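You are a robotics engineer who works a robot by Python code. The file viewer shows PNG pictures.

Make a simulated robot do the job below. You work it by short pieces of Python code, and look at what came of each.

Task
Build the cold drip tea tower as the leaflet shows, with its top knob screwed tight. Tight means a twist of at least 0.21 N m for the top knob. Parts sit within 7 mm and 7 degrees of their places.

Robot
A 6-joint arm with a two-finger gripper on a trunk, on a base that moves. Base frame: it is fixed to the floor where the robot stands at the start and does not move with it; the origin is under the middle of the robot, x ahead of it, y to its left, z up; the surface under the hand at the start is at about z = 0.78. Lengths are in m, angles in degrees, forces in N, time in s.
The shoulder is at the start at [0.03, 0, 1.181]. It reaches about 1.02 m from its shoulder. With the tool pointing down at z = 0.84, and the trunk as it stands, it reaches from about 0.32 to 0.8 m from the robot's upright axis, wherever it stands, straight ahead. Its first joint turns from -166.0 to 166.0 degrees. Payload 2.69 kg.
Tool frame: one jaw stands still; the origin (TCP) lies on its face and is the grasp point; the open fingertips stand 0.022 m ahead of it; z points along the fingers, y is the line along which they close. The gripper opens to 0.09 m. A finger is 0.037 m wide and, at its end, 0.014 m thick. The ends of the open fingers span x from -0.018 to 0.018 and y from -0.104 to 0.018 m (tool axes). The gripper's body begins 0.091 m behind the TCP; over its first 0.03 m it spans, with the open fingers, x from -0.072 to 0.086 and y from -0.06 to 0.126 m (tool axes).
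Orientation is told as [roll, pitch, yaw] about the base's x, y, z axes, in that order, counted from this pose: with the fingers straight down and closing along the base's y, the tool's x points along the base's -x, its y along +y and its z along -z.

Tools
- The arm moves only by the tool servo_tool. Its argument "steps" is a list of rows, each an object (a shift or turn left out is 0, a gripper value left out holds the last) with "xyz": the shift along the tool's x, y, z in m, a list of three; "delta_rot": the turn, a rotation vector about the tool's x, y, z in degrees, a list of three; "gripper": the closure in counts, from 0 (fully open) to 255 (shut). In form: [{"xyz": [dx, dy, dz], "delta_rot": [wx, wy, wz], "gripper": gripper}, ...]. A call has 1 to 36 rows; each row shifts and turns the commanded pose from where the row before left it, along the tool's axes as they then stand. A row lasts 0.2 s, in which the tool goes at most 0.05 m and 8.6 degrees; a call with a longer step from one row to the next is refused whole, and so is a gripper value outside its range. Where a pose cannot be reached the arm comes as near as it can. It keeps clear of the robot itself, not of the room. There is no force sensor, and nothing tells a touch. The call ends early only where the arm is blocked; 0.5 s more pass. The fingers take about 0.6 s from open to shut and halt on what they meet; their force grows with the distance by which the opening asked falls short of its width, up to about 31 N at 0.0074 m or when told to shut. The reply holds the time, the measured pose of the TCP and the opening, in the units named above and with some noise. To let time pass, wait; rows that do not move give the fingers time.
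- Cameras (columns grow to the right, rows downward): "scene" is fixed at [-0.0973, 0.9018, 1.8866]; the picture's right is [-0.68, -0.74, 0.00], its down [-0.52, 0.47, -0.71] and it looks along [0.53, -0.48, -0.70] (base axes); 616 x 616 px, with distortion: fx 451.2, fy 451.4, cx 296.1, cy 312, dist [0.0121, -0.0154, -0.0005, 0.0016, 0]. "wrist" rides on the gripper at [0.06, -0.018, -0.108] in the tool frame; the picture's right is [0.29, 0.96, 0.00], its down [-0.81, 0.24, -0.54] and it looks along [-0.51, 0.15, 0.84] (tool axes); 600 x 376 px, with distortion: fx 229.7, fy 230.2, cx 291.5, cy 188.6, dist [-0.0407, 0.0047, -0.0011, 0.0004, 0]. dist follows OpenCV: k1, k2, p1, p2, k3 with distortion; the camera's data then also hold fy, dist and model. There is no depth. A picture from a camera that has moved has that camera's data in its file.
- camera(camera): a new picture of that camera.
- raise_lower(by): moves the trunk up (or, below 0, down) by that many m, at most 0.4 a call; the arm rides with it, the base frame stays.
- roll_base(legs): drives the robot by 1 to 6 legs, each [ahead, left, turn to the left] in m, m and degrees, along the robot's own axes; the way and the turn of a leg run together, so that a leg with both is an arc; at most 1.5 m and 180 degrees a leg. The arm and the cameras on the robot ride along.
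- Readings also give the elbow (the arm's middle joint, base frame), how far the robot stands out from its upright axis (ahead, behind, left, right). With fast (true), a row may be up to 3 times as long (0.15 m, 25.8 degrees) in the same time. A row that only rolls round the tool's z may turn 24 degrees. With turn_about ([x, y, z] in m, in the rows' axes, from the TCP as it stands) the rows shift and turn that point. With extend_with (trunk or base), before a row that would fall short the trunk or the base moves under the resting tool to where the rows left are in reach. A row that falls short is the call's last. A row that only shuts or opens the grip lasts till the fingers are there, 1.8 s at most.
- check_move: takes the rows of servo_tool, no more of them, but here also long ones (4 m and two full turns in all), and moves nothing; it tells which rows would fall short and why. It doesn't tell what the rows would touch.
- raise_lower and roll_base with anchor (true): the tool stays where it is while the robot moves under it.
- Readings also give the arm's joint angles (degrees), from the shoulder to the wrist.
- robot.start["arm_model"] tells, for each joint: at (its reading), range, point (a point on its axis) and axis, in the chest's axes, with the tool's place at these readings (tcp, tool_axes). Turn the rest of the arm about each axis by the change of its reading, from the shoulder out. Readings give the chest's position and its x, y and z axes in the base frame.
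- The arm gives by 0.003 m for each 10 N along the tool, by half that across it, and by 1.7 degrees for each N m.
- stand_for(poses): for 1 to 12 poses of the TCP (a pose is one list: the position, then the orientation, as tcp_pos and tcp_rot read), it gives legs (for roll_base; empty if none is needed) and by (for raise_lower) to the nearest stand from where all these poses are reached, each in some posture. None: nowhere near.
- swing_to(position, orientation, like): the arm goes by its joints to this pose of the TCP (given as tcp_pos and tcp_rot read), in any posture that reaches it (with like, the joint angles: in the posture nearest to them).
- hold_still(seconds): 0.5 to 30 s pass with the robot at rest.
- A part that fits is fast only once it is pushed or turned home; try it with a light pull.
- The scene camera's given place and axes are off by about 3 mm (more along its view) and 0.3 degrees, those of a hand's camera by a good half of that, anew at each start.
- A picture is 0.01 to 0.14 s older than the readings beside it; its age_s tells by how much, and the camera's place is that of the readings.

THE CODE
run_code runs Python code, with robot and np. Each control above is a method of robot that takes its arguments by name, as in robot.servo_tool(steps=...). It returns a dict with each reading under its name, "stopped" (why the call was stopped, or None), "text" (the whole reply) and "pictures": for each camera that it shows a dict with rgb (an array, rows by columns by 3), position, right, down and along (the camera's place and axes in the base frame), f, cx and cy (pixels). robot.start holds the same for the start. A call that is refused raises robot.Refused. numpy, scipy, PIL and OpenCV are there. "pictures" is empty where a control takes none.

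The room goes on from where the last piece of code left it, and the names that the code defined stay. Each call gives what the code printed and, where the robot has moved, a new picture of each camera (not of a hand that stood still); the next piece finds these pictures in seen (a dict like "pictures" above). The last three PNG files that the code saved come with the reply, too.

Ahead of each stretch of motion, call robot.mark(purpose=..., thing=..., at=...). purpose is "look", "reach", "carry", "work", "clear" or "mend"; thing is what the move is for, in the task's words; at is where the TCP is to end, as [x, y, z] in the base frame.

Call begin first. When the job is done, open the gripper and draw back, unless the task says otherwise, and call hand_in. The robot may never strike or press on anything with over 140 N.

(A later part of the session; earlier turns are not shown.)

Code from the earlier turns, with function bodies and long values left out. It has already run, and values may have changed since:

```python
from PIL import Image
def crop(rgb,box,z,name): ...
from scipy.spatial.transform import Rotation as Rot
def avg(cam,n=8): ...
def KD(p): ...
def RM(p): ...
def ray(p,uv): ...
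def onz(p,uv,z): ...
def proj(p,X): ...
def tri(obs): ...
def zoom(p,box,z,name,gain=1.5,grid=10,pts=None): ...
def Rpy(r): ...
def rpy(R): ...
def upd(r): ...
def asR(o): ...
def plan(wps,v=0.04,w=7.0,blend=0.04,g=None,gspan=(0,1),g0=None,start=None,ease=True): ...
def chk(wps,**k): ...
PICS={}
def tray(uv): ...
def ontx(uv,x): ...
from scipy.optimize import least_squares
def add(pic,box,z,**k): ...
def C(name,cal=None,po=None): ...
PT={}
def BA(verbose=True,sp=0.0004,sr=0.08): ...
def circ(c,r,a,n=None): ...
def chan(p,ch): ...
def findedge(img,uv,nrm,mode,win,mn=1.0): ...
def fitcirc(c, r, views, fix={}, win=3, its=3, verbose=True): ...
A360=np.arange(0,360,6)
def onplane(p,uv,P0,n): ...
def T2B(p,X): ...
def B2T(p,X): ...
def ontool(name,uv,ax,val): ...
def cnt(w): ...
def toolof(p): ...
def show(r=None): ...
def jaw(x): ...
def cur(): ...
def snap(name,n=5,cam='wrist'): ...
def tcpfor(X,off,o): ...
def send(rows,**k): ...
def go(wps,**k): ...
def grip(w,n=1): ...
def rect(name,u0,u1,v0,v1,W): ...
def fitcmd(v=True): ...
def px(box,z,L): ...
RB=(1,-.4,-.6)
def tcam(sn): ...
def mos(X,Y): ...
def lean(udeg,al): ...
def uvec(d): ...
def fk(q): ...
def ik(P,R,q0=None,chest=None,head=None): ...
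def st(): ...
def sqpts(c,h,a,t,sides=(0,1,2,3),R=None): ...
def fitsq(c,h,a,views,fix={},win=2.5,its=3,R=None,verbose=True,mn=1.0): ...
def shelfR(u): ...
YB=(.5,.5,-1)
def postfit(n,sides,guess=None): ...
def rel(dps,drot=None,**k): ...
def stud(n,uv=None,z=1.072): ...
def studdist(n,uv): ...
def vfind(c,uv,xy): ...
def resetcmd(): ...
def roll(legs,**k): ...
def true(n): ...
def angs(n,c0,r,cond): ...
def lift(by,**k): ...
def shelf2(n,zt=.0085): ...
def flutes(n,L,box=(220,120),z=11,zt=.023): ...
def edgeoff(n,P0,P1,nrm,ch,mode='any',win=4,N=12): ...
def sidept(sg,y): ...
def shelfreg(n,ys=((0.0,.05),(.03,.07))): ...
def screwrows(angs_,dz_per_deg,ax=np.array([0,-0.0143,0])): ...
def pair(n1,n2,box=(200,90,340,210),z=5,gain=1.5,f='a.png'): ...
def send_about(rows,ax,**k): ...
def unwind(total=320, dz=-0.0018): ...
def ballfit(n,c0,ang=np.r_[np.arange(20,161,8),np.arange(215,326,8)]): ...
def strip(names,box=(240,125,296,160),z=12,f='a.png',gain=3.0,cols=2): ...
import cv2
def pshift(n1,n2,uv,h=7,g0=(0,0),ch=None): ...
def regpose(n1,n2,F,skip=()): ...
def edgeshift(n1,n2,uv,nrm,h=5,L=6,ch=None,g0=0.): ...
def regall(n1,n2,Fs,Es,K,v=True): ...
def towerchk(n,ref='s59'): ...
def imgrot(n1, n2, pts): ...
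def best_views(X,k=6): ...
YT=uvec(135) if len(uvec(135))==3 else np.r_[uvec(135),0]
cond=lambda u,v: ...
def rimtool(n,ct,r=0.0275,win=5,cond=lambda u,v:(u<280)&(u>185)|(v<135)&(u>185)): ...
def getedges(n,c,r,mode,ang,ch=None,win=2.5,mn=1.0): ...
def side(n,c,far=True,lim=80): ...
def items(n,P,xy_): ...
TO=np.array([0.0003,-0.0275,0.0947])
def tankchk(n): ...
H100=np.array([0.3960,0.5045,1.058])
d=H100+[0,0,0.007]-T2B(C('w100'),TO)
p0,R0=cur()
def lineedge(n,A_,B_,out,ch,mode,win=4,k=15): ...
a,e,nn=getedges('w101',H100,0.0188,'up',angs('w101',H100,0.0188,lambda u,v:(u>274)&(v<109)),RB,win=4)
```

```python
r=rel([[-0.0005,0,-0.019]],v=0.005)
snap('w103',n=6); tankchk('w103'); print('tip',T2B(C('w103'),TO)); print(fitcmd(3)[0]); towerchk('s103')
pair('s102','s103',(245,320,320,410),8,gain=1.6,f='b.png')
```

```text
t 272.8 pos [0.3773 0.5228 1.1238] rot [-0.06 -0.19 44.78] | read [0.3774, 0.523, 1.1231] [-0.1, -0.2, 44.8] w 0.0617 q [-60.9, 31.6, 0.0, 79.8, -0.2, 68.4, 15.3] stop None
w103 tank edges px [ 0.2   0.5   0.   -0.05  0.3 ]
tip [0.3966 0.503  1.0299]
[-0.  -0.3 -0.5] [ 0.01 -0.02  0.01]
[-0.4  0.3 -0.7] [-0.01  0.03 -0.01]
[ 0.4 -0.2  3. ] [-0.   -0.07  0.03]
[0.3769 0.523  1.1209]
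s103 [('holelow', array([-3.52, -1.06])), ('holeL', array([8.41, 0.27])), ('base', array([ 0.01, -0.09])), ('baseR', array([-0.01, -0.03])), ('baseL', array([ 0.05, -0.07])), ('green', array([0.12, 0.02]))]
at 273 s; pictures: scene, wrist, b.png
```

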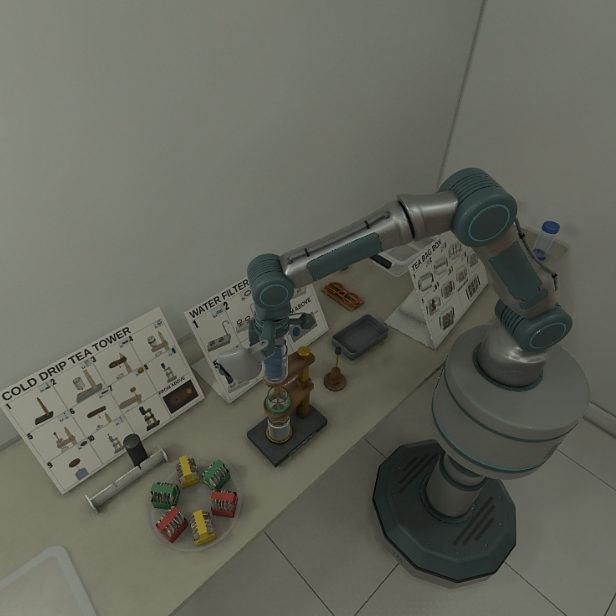

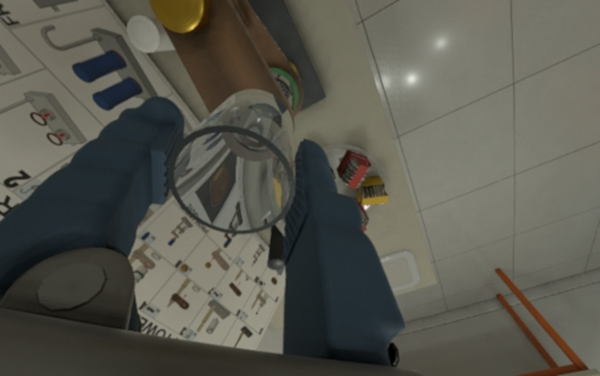

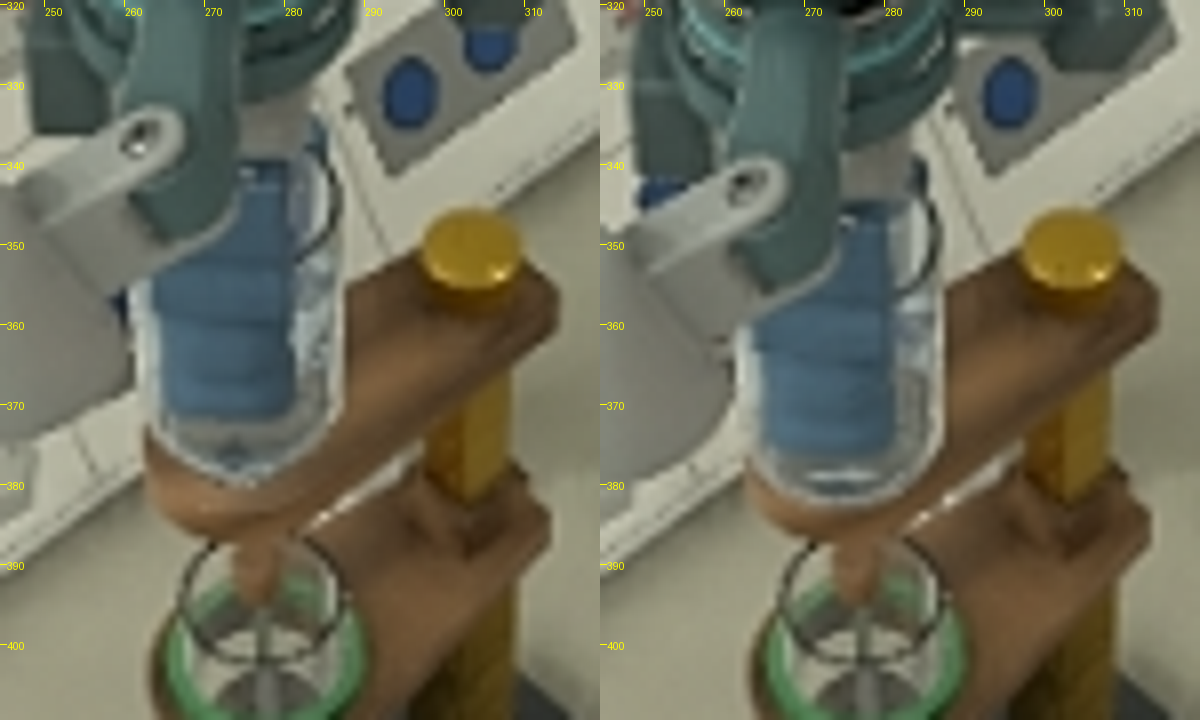

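```python
robot.mark(purpose='clear',thing='tank',at=[0.373,0.527,1.19])
r=send([{'xyz':[0,0,-0.0025]},{'gripper':cnt(0.08)},{'xyz':[0,0.004,0]},{'xyz':[0,0.001,-0.015]},{'xyz':[0,0,-0.03]},{'xyz':[0,0,-0.02]}]); show()
snap('w104',n=8); towerchk('s104')
def rimfit(n,c0,fixz=None,v=True):
    x=np.array(c0,float)
    for it in range(3):
        OB=[]
        for r_,mode in ((0.0287,'up'),(0.0261,'down')):
            a=np.array(angs(n,x,r_,lambda u,v:(u<282 or v<135) and v>2 and (u>185 or v<85))); OB.append((r_,)+getedges(n,x,r_,mode,a,win=4 if it==0 else 1.5))
        f=lambda y:np.concatenate([np.sum((proj(C(n),circ(np.r_[y[:2],fixz or y[2]],r_,a))-e)*nn,1) for r_,a,e,nn in OB])
        S=least_squares(f,x,x_scale=1e-3,loss='soft_l1',f_scale=.3); x=np.r_[S.x[:2],fixz or S.x[2]]
    if v: print(n,'rim',x,'rms %.2f'%np.sqrt(np.mean(S.fun**2)),len(S.fun))
    return x
RIM=rimfit('w104',[0.3966,0.503,1.1445])
zoom(PICS['w104'],(150,0,340,200),5,'a.png',gain=1.6,pts=proj(C('w104'),circ(RIM,0.0274,A360)))
zoom(PICS['s104'],(245,310,320,410),9,'b.png',gain=1.6,pts=proj(C('s104'),circ(RIM,0.0274,A360)))
```

```text
t 275.1 pos [0.3754 0.5266 1.1874] rot [-0.1  -0.07 44.83] | read [0.3758, 0.5269, 1.187] [-0.1, -0.1, 44.8] w 0.0799 q [-61.3, 30.0, 0.0, 72.4, -0.1, 77.5, 15.7] stop None
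s104 [('holelow', array([-3.67, -1.19])), ('holeL', array([2.28, 1.52])), ('base', array([-0.  , -0.09])), ('baseR', array([-0.02, -0.02])), ('baseL', array([ 0.05, -0.07])), ('green', array([ 0.13, -0.01]))]
w104 rim [0.3976 0.5022 1.1437] rms 0.16 227
at 275 s; pictures: scene, wrist, a.png, b.png
```

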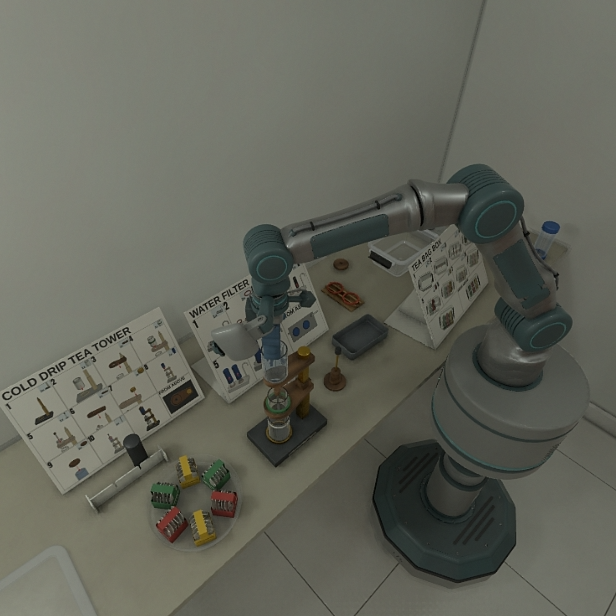

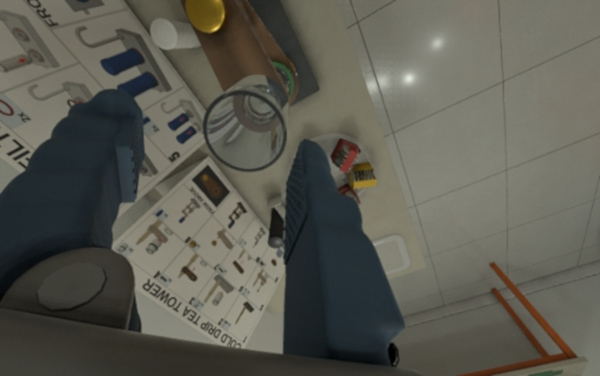

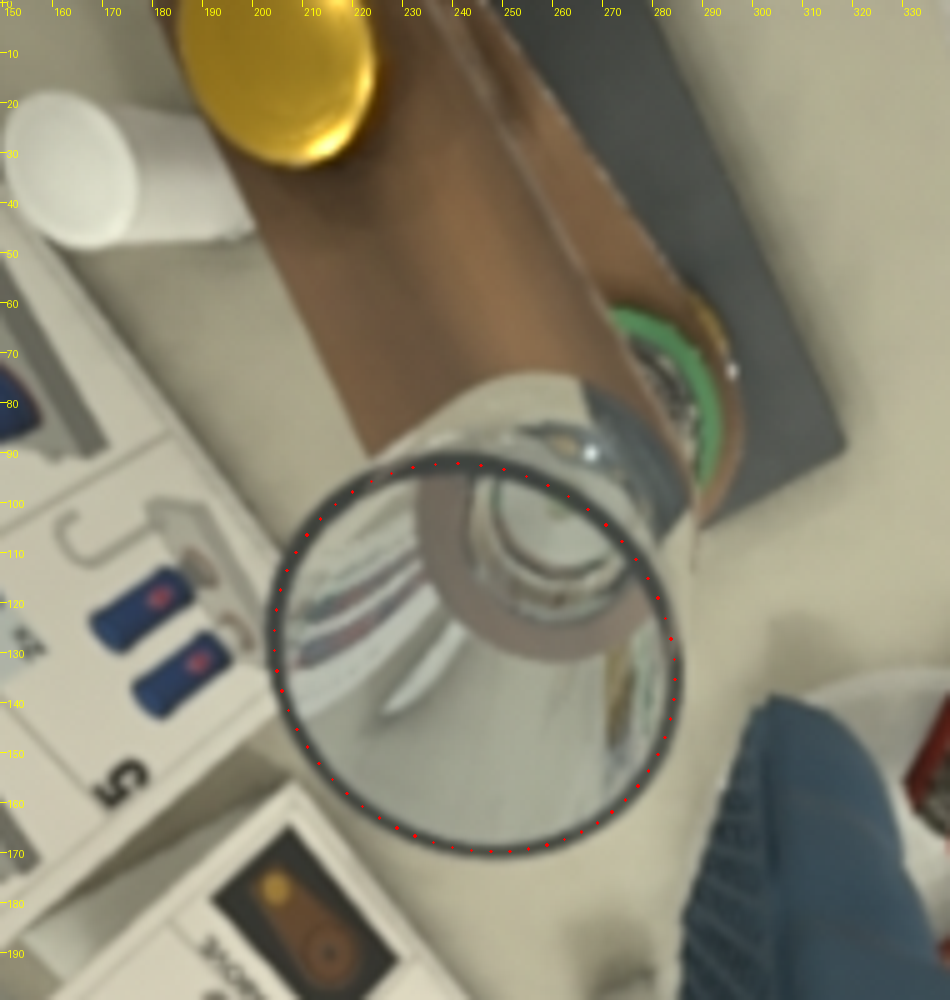

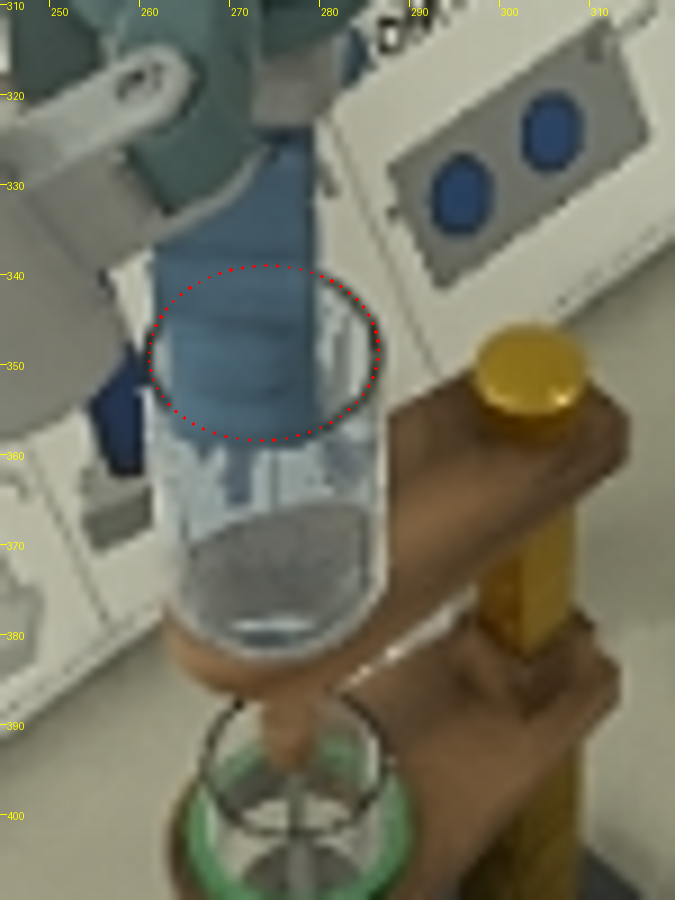

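```python
print({k:v for k,v in PT.items()})
for n in ('w104','w103','w102'):
    for z in (1.0745,):
        c0=np.array([.3915,.4186,z]); fitcirc(c0,0.015,[(n,'down',angs(n,c0,0.015,lambda u,v:v>3),YB)],fix={'z':z},win=4)
c0=np.array([.3915,.4186,1.0745])
kn=fitcirc(c0,0.015,[(n,'down',angs(n,c0,0.015,lambda u,v:v>3),YB) for n in ('w100','w101','w104')]+[('s104','down',np.arange(-120,61,10),YB)],win=3)
print('rim scene',fitcirc(RIM,0.0274,[('s104','dark',A360,None)],fix={'z':1.1437},win=2))
for k in ('bA','bB','bC','bD'):
    print(k,PT[k],proj(C('w104'),PT[k]),proj(C('w100'),PT[k]))
print('carafe ring scene',fitcirc([0.3925,0.5037,0.80],0.033,[('s104','bright',np.arange(30,240,8),YB)],fix={'z':0.80},win=2))
```

```text
{'disc': array([ 0.6027, -0.1109,  0.7823]), 'ring1': array([ 0.6982, -0.0361,  0.7966]), 'ring2': array([ 0.622 , -0.0362,  0.7987]), 'pB': array([ 0.5859, -0.0693,  0.7851]), 'pC': array([0.5837, 0.0001, 0.7849]), 'pD': array([ 0.7344, -0.0009,  0.7853]), 'pknob': array([ 0.6031, -0.1104,  0.8657]), 'sq1': array([0.3235, 0.0624, 0.7966]), 'hole1': array([0.3373, 0.1458, 0.7962]), 'hold': array([0.4205, 0.2574, 0.8372]), 'nknob': array([0.4208, 0.2554, 0.9215]), 'lid': array([ 0.781 , -0.155 ,  0.7997]), 'white': array([0.5028, 0.3685, 0.899 ]), 'bA': array([0.3343, 0.3809, 0.8052]), 'bB': array([0.3337, 0.5694, 0.8022]), 'bC': array([0.4513, 0.5675, 0.8047]), 'tbTL': array([ 0.4367, -0.0454,  1.0443]), 'sq2': array([ 0.3947, -0.6454,  0.817 ]), 'pA': array([ 0.7335, -0.0692,  0.7821]), 'bD': array([0.4512, 0.381 , 0.8036]), 'ptop': array([0.3921, 0.4187, 1.0706]), 'lBR': array([0.6375, 0.577 , 0.7817]), 'lTR': array([0.7716, 0.5825, 1.0501]), 'q1': array([ 0.3866, -0.6573,  0.8164]), 'q2': array([ 0.3832, -0.6367,  0.8184]), 'q3': array([ 0.4027, -0.6336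,  0.8179]), 'q4': array([ 0.4067, -0.6541,  0.8154]), 'tbBR': array([ 0.3463, -0.4848,  0.7863]), 'lo_a': array([0.3805, 0.4059, 0.9322]), 'lo_c': array([0.4054, 0.4314, 0.9293]), 'up_a': array([0.3828, 0.4093, 1.0428]), 'up_c': array([0.401 , 0.428 , 1.0398]), 'Atop': array([ 0.2987, -0.7761,  0.9218]), 'Btop': array([ 0.4996, -0.7971,  0.923 ])}
circle [0.3921 0.418  1.0745 0.0151] rms 0.08 n [71]
circle [0.3916 0.4181 1.0745 0.015 ] rms 0.15 n [58]
circle [0.3918 0.4191 1.0745 0.015 ] rms 0.13 n [61]
circle [0.3911 0.4185 1.0747 0.015 ] rms 0.79 n [40, 67, 71, 19]
circle [0.398  0.5027 1.1437 0.0278] rms 0.55 n [54]
rim scene [0.398  0.5027 1.1437 0.0278]
bA [0.3343 0.3809 0.8052] [271.0503 -15.8405] [300.7544 -23.8552]
bB [0.3337 0.5694 0.8022] [319.7098  89.8731] [343.014   80.5184]
bC [0.4513 0.5675 0.8047] [269.2088 117.3958] [292.6256 107.7974]
bD [0.4512 0.381  0.8036] [214.8136  25.3077] [243.9272  16.3975]
circle [0.3987 0.4985 0.8    0.0319] rms 0.07 n [27]
carafe ring scene [0.3987 0.4985 0.8    0.0319]
at 275 s; pictures: none, as the robot has not moved
```

```python
for uv in [(303,139),(310,140.5),(318,145),(324,152),(329,164),(331,172),(336,185),(338,193),(345,195),(353,198),(359,208),(362,220),(361,229),(372,243),(384,275),(395,305),(403,327)]:
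    X=ontool('w104',uv,0,0.018); print(uv,X.round(4),'support25 %.4f'%(X[1]*np.cos(np.radians(25))+X[2]*np.sin(np.radians(25))))
RP=Rot.from_euler('y',25,degrees=True).as_matrix()@Rpy([0,0,90]); print(rpy(RP),RP.round(3))
snap('s104',n=16,cam='scene'); snap('w104',n=12)
zoom(PICS['w104'],(175,0,240,45),16,'a.png',gain=2.5)
```

```text
(303, 139) [0.018  0.0024 0.0191] support25 0.0102
(310, 140.5) [0.018  0.0067 0.0199] support25 0.0145
(318, 145) [0.018  0.0113 0.0163] support25 0.0171
(324, 152) [0.018  0.0139 0.0082] support25 0.0161
(329, 164) [ 0.018   0.0148 -0.0058] support25 0.0110
(331, 172) [ 0.018   0.0146 -0.0141] support25 0.0073
(336, 185) [ 0.018   0.0151 -0.0252] support25 0.0031
(338, 193) [ 0.018   0.0149 -0.0314] support25 0.0003
(345, 195) [ 0.018   0.018  -0.0316] support25 0.0029
(353, 198) [ 0.018   0.0213 -0.0323] support25 0.0057
(359, 208) [ 0.018   0.0223 -0.0385] support25 0.0039
(362, 220) [ 0.018   0.0215 -0.0457] support25 0.0002
(361, 229) [ 0.018   0.0197 -0.0509] support25 -0.0037
(372, 243) [ 0.018   0.022  -0.0567] support25 -0.0040
(384, 275) [ 0.018   0.0218 -0.0686] support25 -0.0092
(395, 305) [ 0.018   0.0217 -0.0772] support25 -0.0130
(403, 327) [ 0.018   0.0216 -0.0825] support25 -0.0153
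[25.  0. 90.] [[-0.    -0.906 -0.423]
 [-1.     0.     0.   ]
 [ 0.     0.423 -0.906]]
at 275 s; pictures: a.png
```

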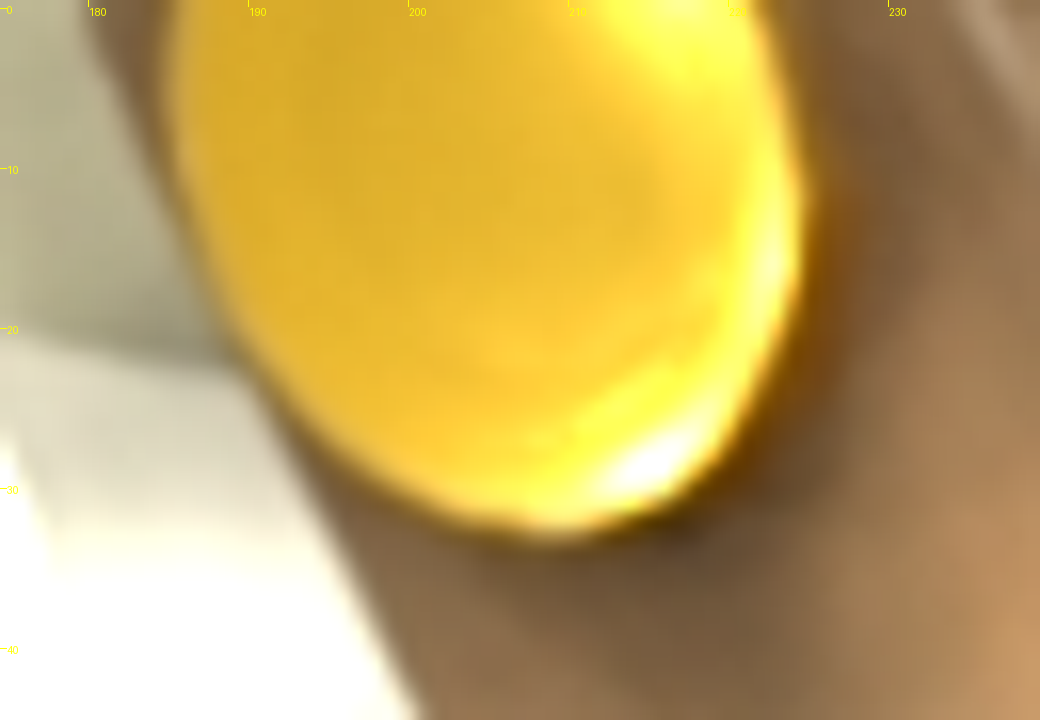

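```python
Rm=Rot.from_euler('y',12,degrees=True).as_matrix()@Rpy([0,0,70])
wps=[([0.44,0.507,1.19],Rm),([0.478,0.497,1.14],RP),([0.457,0.497,1.0585],RP)]
rows,poses=plan(wps,v=0.03,blend=0.025,start=st()); print(len(rows),robot.check_move(steps=rows)['text'])
# clearance of fingertips and body corners to the tank
pts=np.array([[x,y,z] for x in(-.018,.018) for y,z in((0.018,0.022),(0,0.022),(0.024,-0.035),(0.024,-0.09),(-0.08,0.012),(-0.104,0.012))]+[[x,y,-0.091] for x in(-.072,0,.086) for y in(-.06,0,.06,.126)])
for p,R in poses:
    X=p+pts@R.T; dr=np.linalg.norm(X[:,:2]-RIM[:2],axis=1)-0.0287; dz=X[:,2]-1.144
    d=np.where((dr>0)&(dz>0),np.hypot(dr,dz),np.maximum(dr,dz)); print(p.round(3),round(d.min(),3),end=' | ')
```

```text
12 every row is in reach
[0.382 0.524 1.188] 0.022 | [0.395 0.521 1.188] 0.022 | [0.411 0.516 1.189] 0.023 | [0.426 0.511 1.189] 0.025 | [0.441 0.507 1.185] 0.022 | [0.452 0.504 1.174] 0.015 | [0.463 0.501 1.159] 0.014 | [0.472 0.498 1.144] 0.024 | [0.473 0.497 1.122] 0.023 | [0.466 0.497 1.094] 0.016 | [0.46  0.497 1.071] 0.01 | [0.457 0.497 1.058] 0.007 |
at 275 s; pictures: scene, wrist
```

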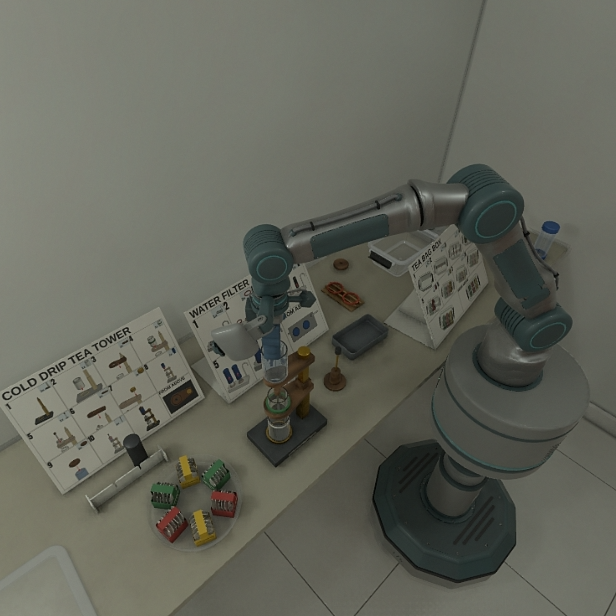

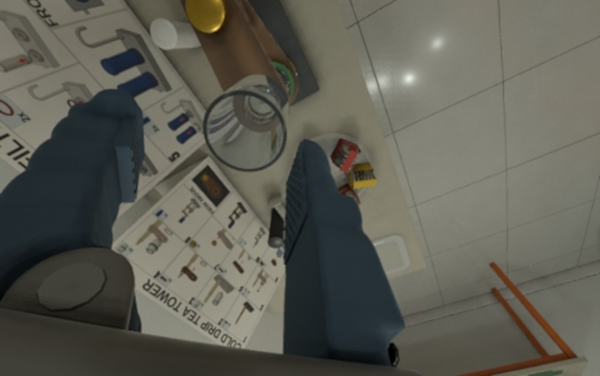

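```python
robot.mark(purpose='mend',thing='upper shelf',at=[0.438,0.497,1.0585])
wps=[([0.452,0.507,1.193],Rm),([0.486,0.497,1.145],RP),([0.457,0.497,1.0585],RP)]
r=go(wps,v=0.028,blend=0.025,start=st())
snap('w105',n=10); snap('s105',n=12,cam='scene')
zoom(PICS['w105'],(250,20,480,250),5,'a.png',gain=1.6,pts=np.r_[proj(C('w105'),circ([.3965,.5035,1.058],0.0287,A360)),proj(C('w105'),circ([.3965,.5035,1.0425],0.0287,A360))])
zoom(PICS['s105'],(225,300,320,410),9,'b.png',gain=1.6)
print(fitcmd(2)[0])
```

```text
t 278.3 pos [0.4545 0.4973 1.0585] rot [25.03  0.13 89.76] | read [0.4555, 0.4979, 1.0578] [25.0, 0.2, 89.8] w 0.0799 q [-47.1, 49.0, 0.0, 62.0, 17.7, 86.9, -47.3] stop None
[ 1.9  0.1 -0.6] [-0.08 -0.02  0.09]
[-0.5  0.4 -0.6] [-0.11  0.01 -0.21]
[0.455  0.4969 1.0591]
at 278 s; pictures: scene, wrist, a.png, b.png
```

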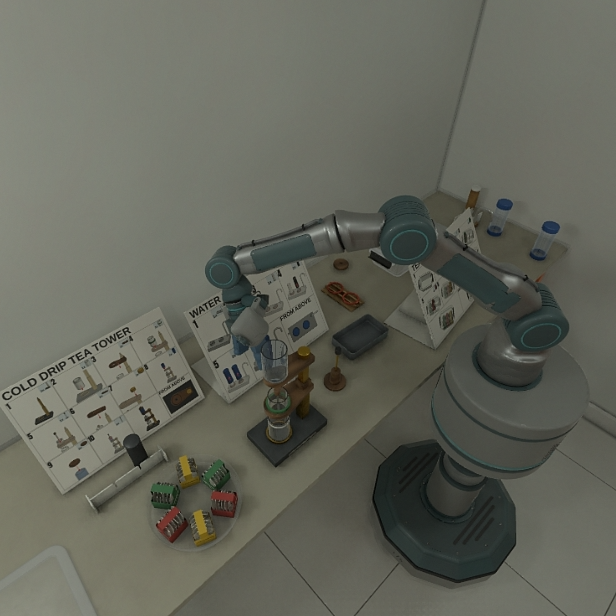

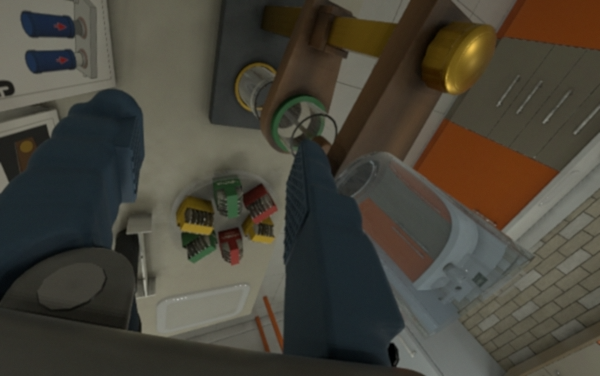

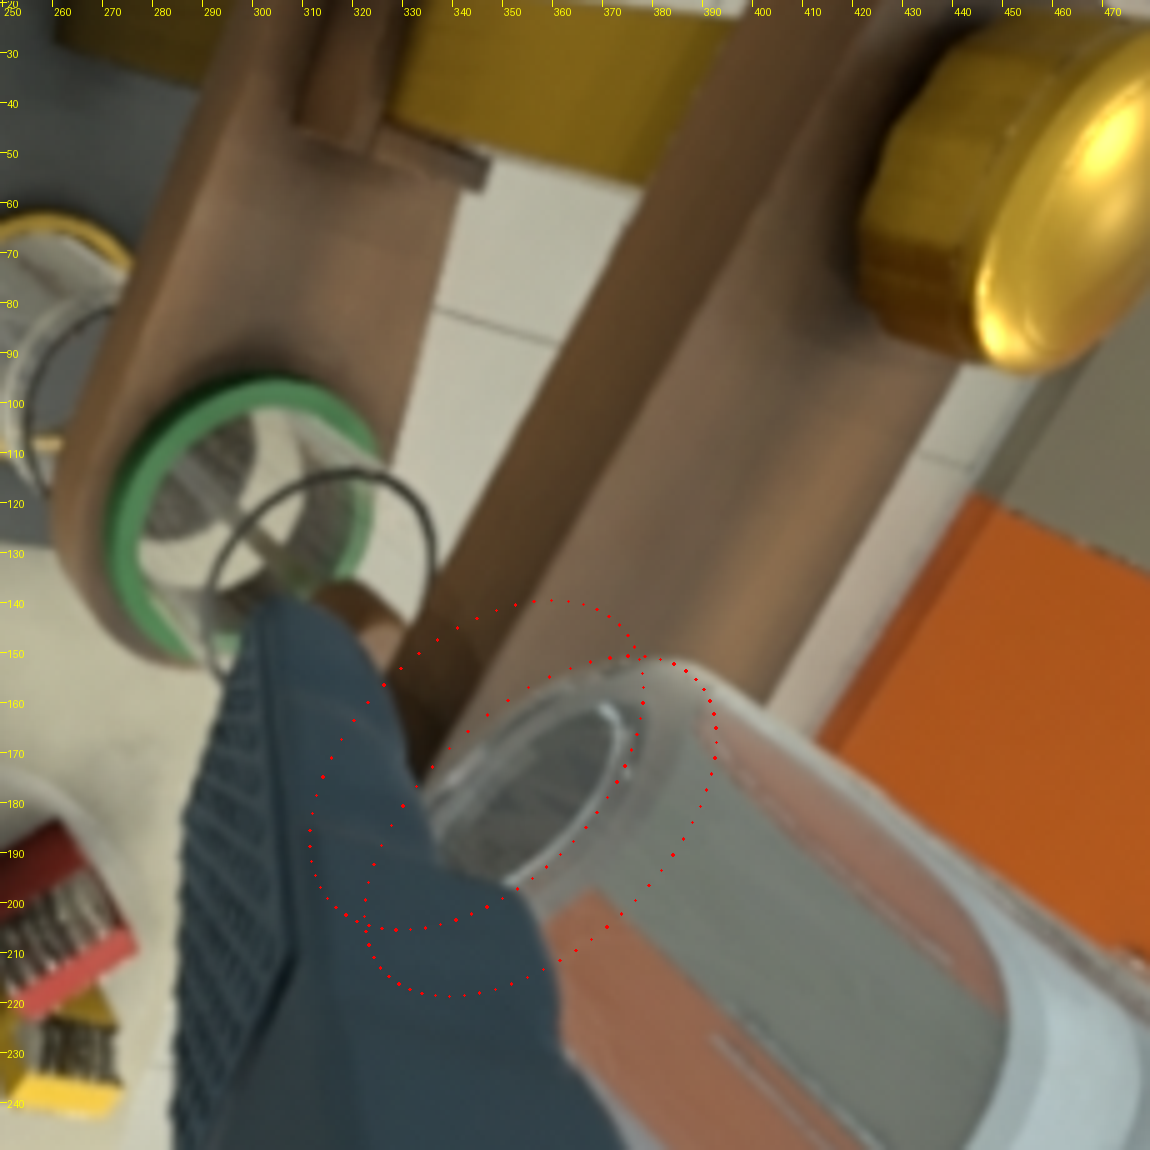

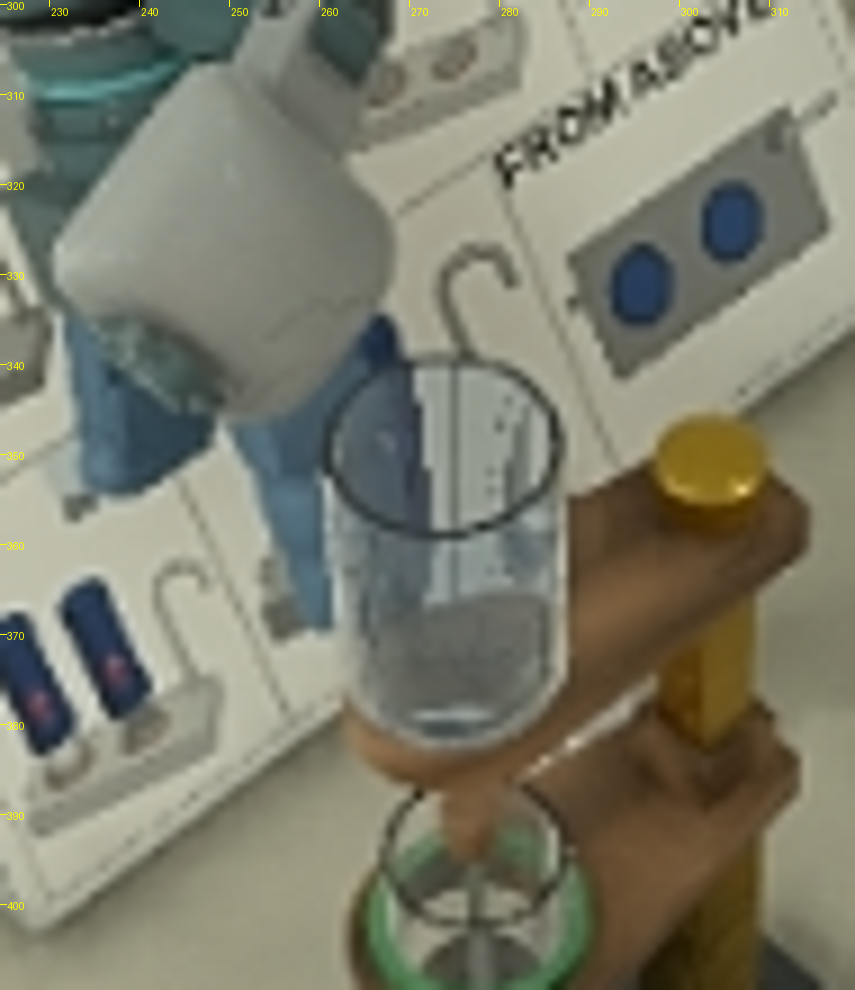

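```python
def tankoff(n):
    snap(n,n=12,cam='scene')
    x=fitcirc(RIM,0.0274,[(n,'dark',A360,None)],fix={'z':1.1437,'r':0.0274},win=2.5,verbose=False)
    print(n,'rim',x[:2].round(4),[(k,pshift('s105',n,uv,h=h)[0].round(2)) for k,(uv,h) in {'shelfend':((268,384),4),'tankfoot':((275,380),4),'knob':((303,350),7),'base':((275,464),6),'baseR':((324,421),6),'baseL':((248,433),6),'green':((277,411),5)}.items()])
print(fitcirc(RIM,0.0274,[('s105','dark',A360,None)],fix={'z':1.1437,'r':0.0274},win=2.5),fitcirc(RIM,0.0274,[('s104','dark',A360,None)],fix={'z':1.1437,'r':0.0274},win=2.5))
r=rel([[-0.011,0,0]],v=0.004)
tankoff('s106'); snap('w106',n=10); print(fitcmd(2)[0])
pair('w105','w106',(290,10,510,230),3.2,gain=1.6)
```

```text
circle [0.3972 0.503  1.1437 0.0274] rms 0.24 n [59]
circle [0.3976 0.5028 1.1437 0.0274] rms 0.52 n [52]
[0.3972 0.503  1.1437 0.0274] [0.3976 0.5028 1.1437 0.0274]
t 279.5 pos [0.4456 0.4968 1.0599] rot [24.94  0.13 89.6 ] | read [0.4467, 0.497, 1.059] [24.9, 0.2, 89.7] w 0.0799 q [-47.6, 47.5, 0.0, 64.5, 17.8, 85.5, -47.0] stop None
s106 rim [0.3959 0.5029] [('shelfend', array([-0.11,  0.11])), ('tankfoot', array([0.34, 0.34])), ('knob', array([0.11, 0.07])), ('base', array([ 0.05, -0.04])), ('baseR', array([-0.03,  0.  ])), ('baseL', array([0.02, 0.01])), ('green', array([ 0.08, -0.04]))]
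[-0.7  0.5 -0.8] [-0.09  0.04 -0.17]
[ 1.4 -0.   0.6] [-0.1  -0.05 -0.33]
[0.4442 0.4968 1.0592]
at 280 s; pictures: scene, wrist, a.png
```

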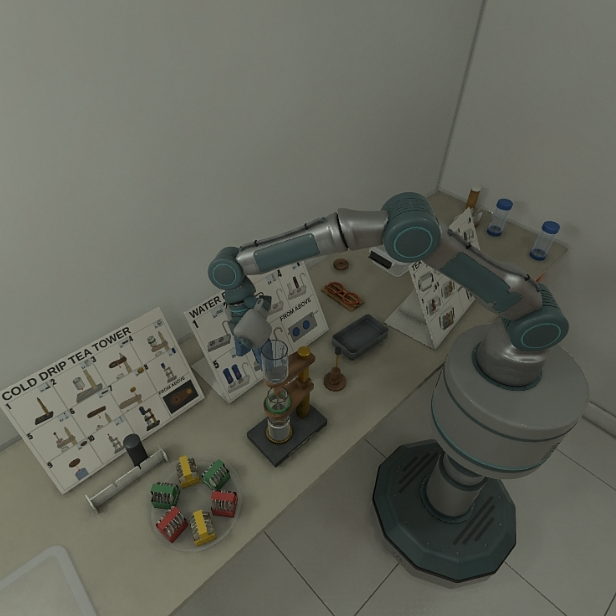

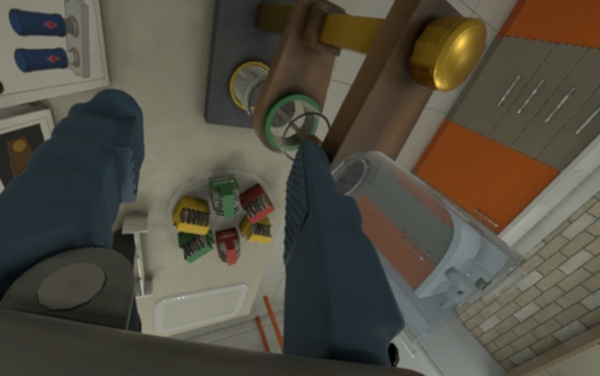

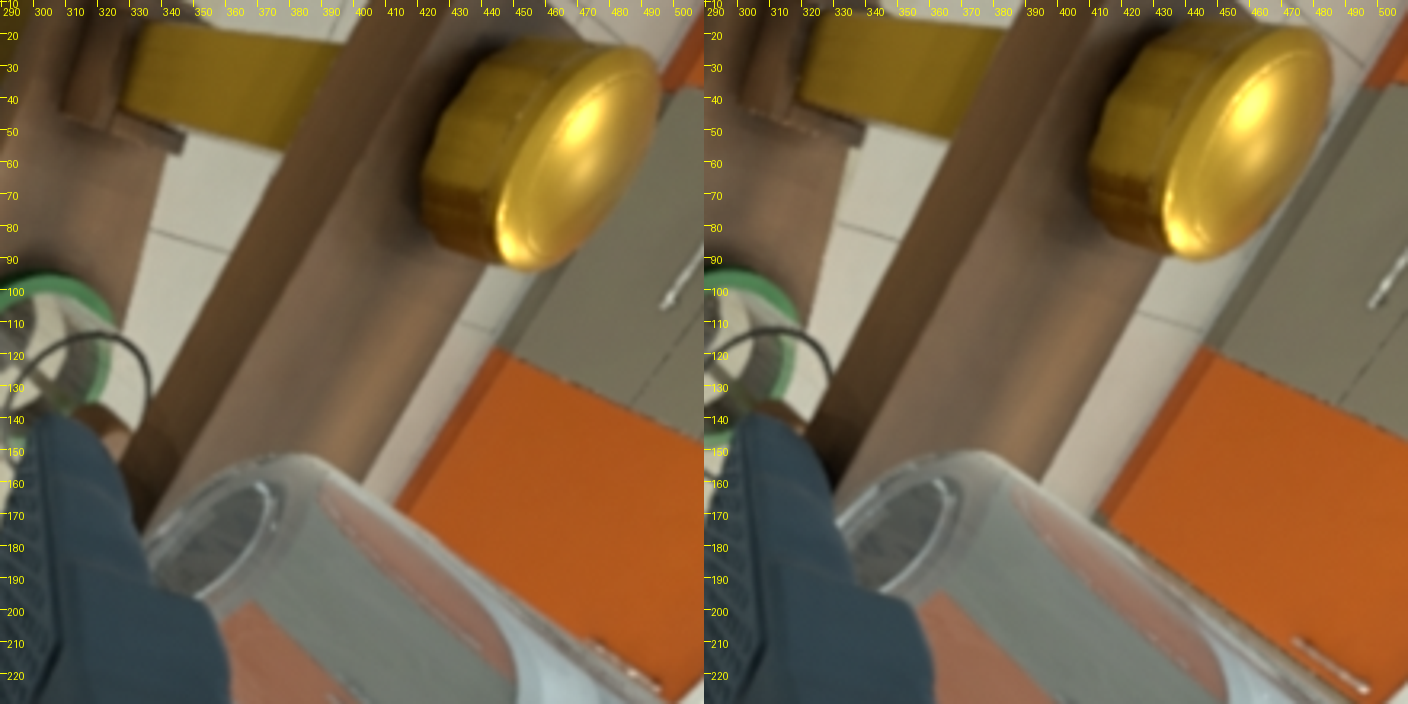

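```python
r=rel([[-0.003,0,0]],v=0.0012)
tankoff('s107'); snap('w107',n=10); print(fitcmd(3)[0])
pair('w106','w107',(290,10,510,230),3.2,gain=1.6)
pair('s105','s107',(235,330,335,475),6,gain=1.6,f='b.png')
```

```text
t 280.6 pos [0.4432 0.4971 1.0596] rot [24.86  0.05 89.63] | read [0.443, 0.4973, 1.06] [24.9, 0.1, 89.7] w 0.0799 q [-47.8, 47.2, 0.0, 65.0, 17.9, 85.2, -46.9] stop None
s107 rim [0.3928 0.5031] [('shelfend', array([-0.05,  0.58])), ('tankfoot', array([1.12, 1.2 ])), ('knob', array([0.35, 0.09])), ('base', array([ 0.05, -0.03])), ('baseR', array([-0.03, -0.  ])), ('baseL', array([ 0.03, -0.05])), ('green', array([0.27, 0.06]))]
[-1.   0.5 -0.8] [-0.09  0.06 -0.14]
[ 1.1 -0.   0.6] [-0.1  -0.03 -0.3 ]
[1.7 0.3 0.3] [-0.02 -0.11 -0.28]
[0.4415 0.4968 1.0593]
at 281 s; pictures: scene, wrist, a.png, b.png
```

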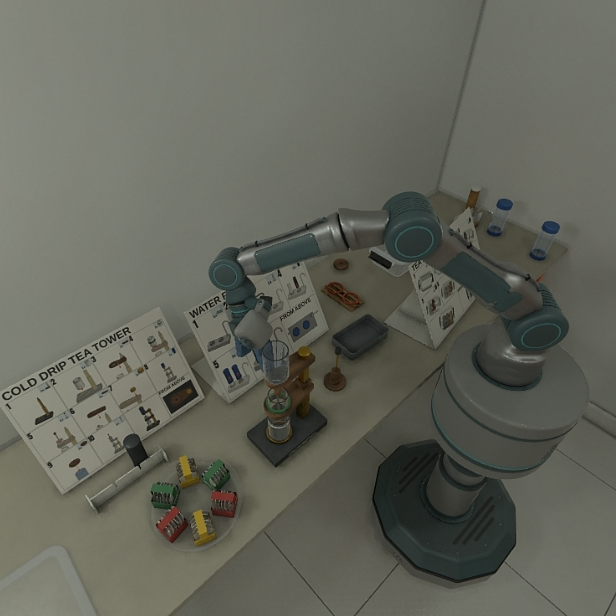

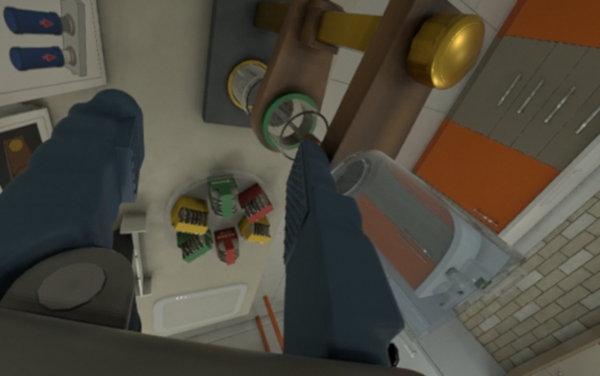

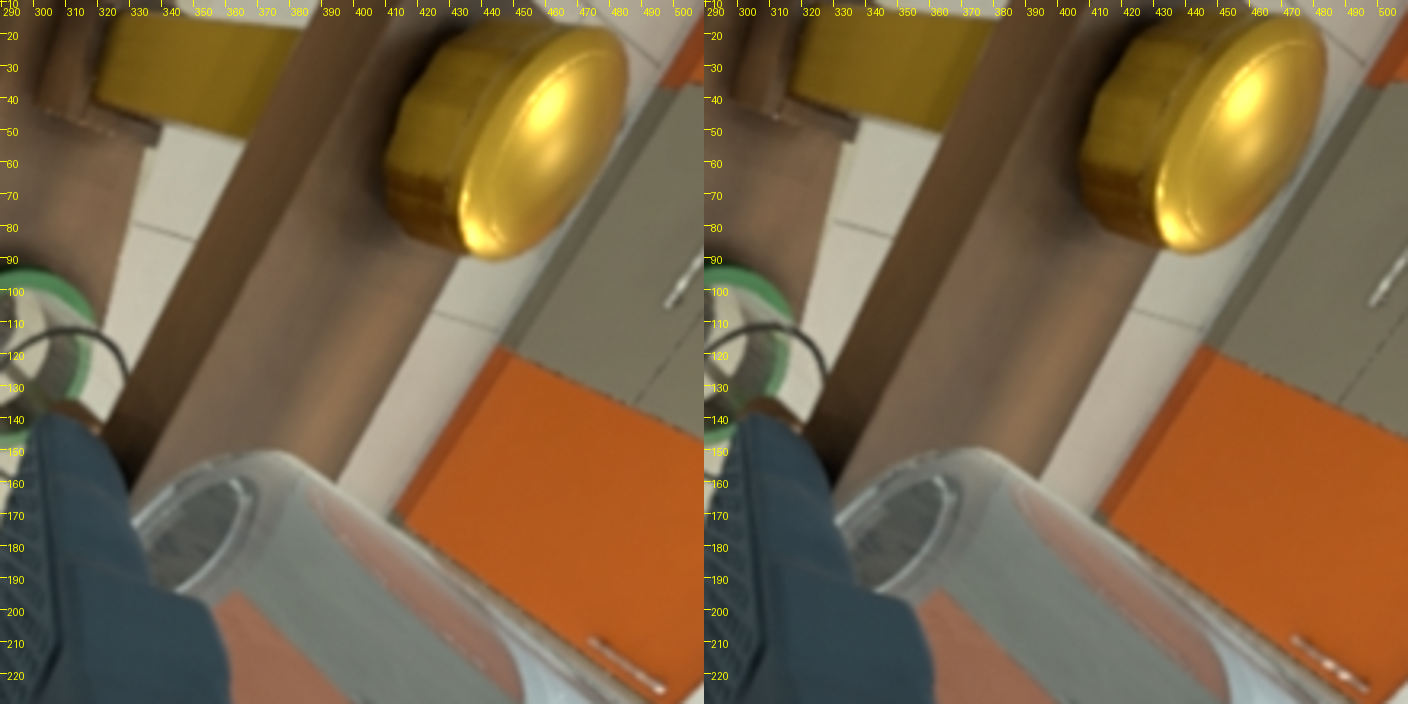

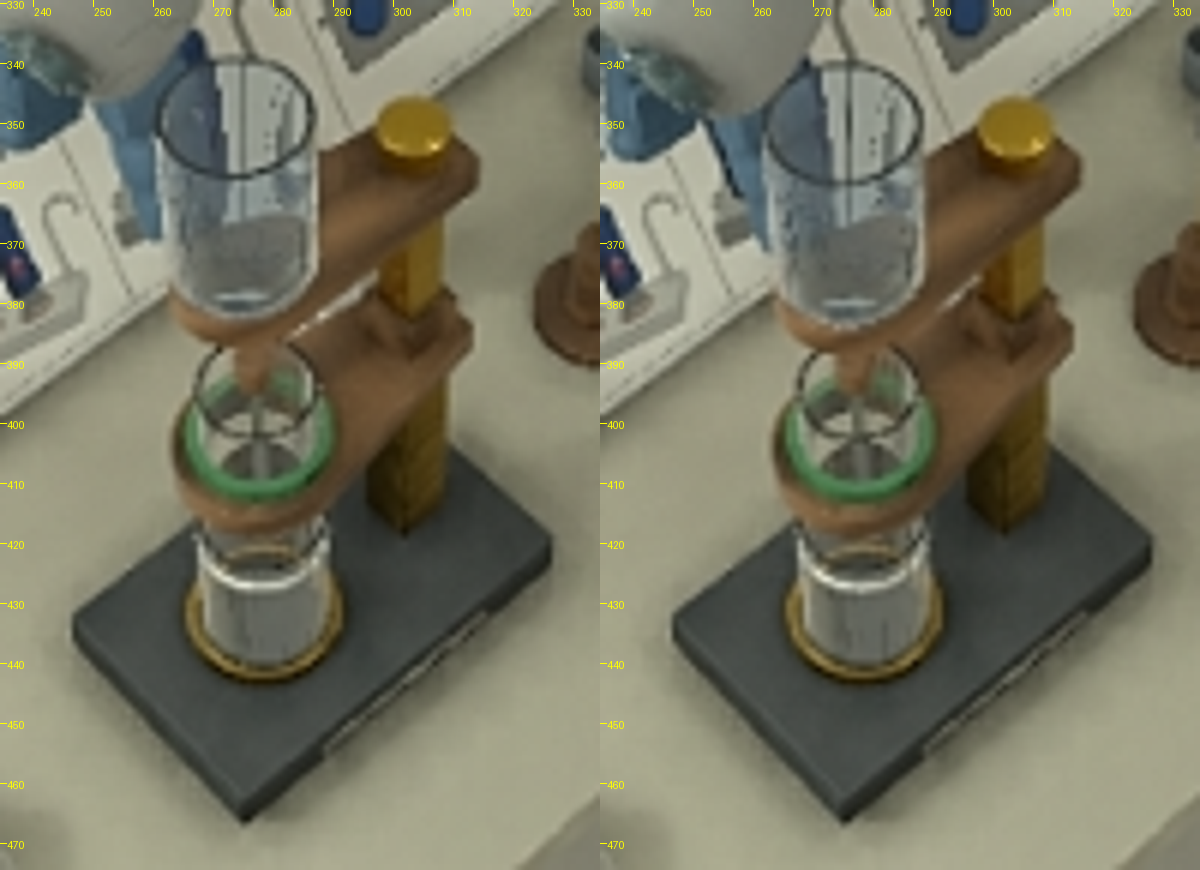

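```python
robot.mark(purpose='clear',thing='upper shelf',at=[0.455,0.497,1.059])
r=rel([[0.0135,0,0]],v=0.007)
tankoff('s108'); snap('w108',n=12); print(fitcmd(2)[0])
d=pshift('w105','w108',(462,60),h=14); print(d)
a=zoom(PICS['w105'],(410,15,500,100),8,'a.png',gain=2.6)
M=np.float32([[1,0,-d[0][0]],[0,1,-d[0][1]]]); w=cv2.warpAffine(np.asarray(PICS['w108']['rgb'],np.float32),M,(600,376),flags=cv2.INTER_CUBIC)
b=zoom(w,(410,15,500,100),8,'a.png',gain=2.6)
im=Image.new('RGB',(a.width*2,a.height)); im.paste(a,(0,0)); im.paste(b,(a.width,0)); im.save('a.png')
for uv in [(432,69),(430,45),(440,32),(424,66),(436,85)]: print(uv,pshift('w105','w108',uv,h=5,g0=d[0])[0]-d[0])
```

```text
t 281.9 pos [0.4547 0.4959 1.0592] rot [25.06  0.2  89.72] | read [0.4545, 0.4958, 1.058] [25.1, 0.2, 89.7] w 0.0799 q [-47.0, 48.9, 0.0, 62.1, 17.7, 87.0, -47.3] stop None
s108 rim [0.3933 0.5031] [('shelfend', array([-0.18,  0.55])), ('tankfoot', array([0.94, 1.22])), ('knob', array([0.04, 0.02])), ('base', array([ 0.01, -0.04])), ('baseR', array([-0.04, -0.01])), ('baseL', array([0.02, 0.01])), ('green', array([0.06, 0.01]))]
[1.7 0.4 0.3] [-0.   -0.12 -0.25]
[-0.2 -0.8 -0.1] [-0.15  0.08 -0.15]
[0.4549 0.4967 1.0593]
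(array([-2.4368,  0.6215]), np.float64(0.046213987452449944), array([0.0365, 0.0586]))
(432, 69) [-0.1565  1.4923]
(430, 45) [-0.3209  1.291 ]
(440, 32) [-0.6519  1.2757]
(424, 66) [0.3299 1.1352]
(436, 85) [0.8007 0.0999]
at 282 s; pictures: scene, wrist, a.png
```

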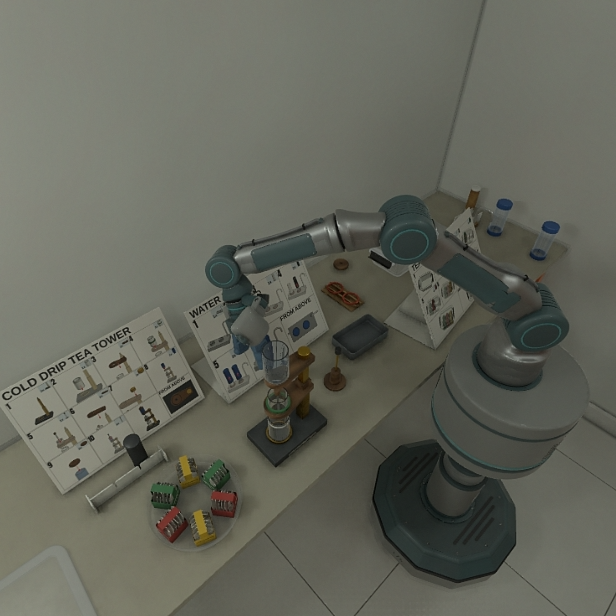

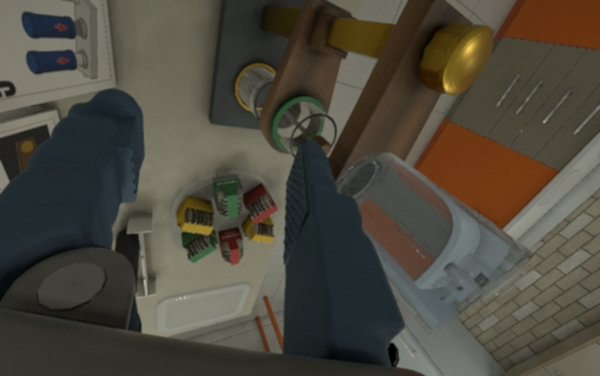

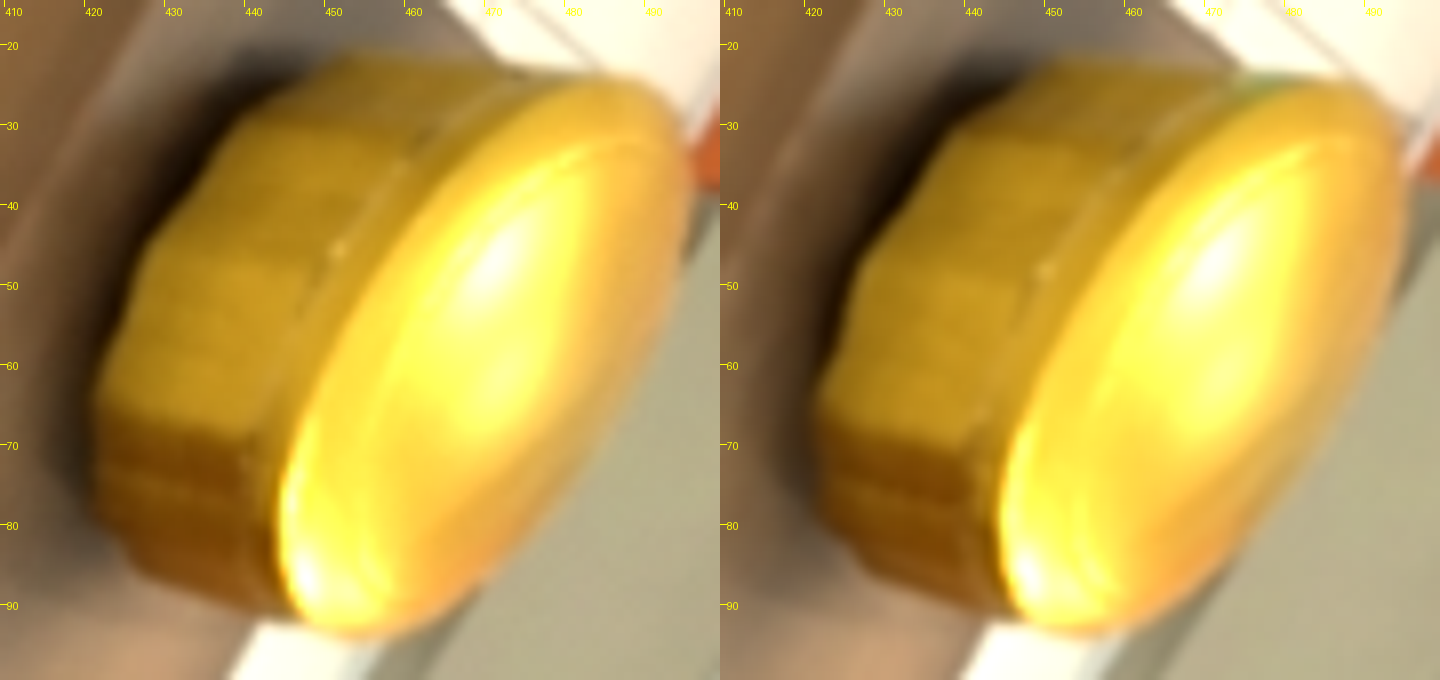

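```python
l93=fitcirc([0.781,-0.155,0.799],0.0285,[('w93','down',A360,RB)],fix={'z':0.799},win=3)
OL=[6,0,45]; RL=Rpy(OL)
T=np.r_[l93[:2],0.0]+YT*0.036+[0,0,0.86]; print(T)
robot.mark(purpose='reach',thing='lid',at=[float(T[0]),float(T[1]),0.806])
wps=[([0.50,0.47,1.12],[20,0,82]),([0.61,0.15,1.11],[12,0,62]),([0.725,-0.085,0.98],OL),(T,OL)]
rows,poses=plan(wps,v=0.04,blend=0.05,start=st(),g=cnt(0.074)); print(len(rows),robot.check_move(steps=rows)['text'])
r=go(wps,v=0.04,blend=0.05,start=st(),g=cnt(0.074))
snap('w109',n=8); snap('s109',n=10,cam='scene')
zoom(PICS['w109'],(170,40,330,190),7,'a.png',gain=1.8)
zoom(PICS['s109'],(320,240,365,285),18,'b.png',gain=1.6)
```

```text
circle [ 0.7792 -0.1551  0.799   0.029 ] rms 0.19 n [60]
[ 0.7537 -0.1297  0.86  ]
23 every row is in reach
t 287.7 pos [ 0.7555 -0.1279  0.8581] rot [ 6.09 -0.01 45.14] | read [0.7556, -0.1278, 0.857] [6.1, 0.0, 45.2] w 0.074 q [10.2, 64.1, 0.0, 60.6, 3.9, 60.2, -58.2] stop None
at 288 s; pictures: scene, wrist, a.png, b.png
```

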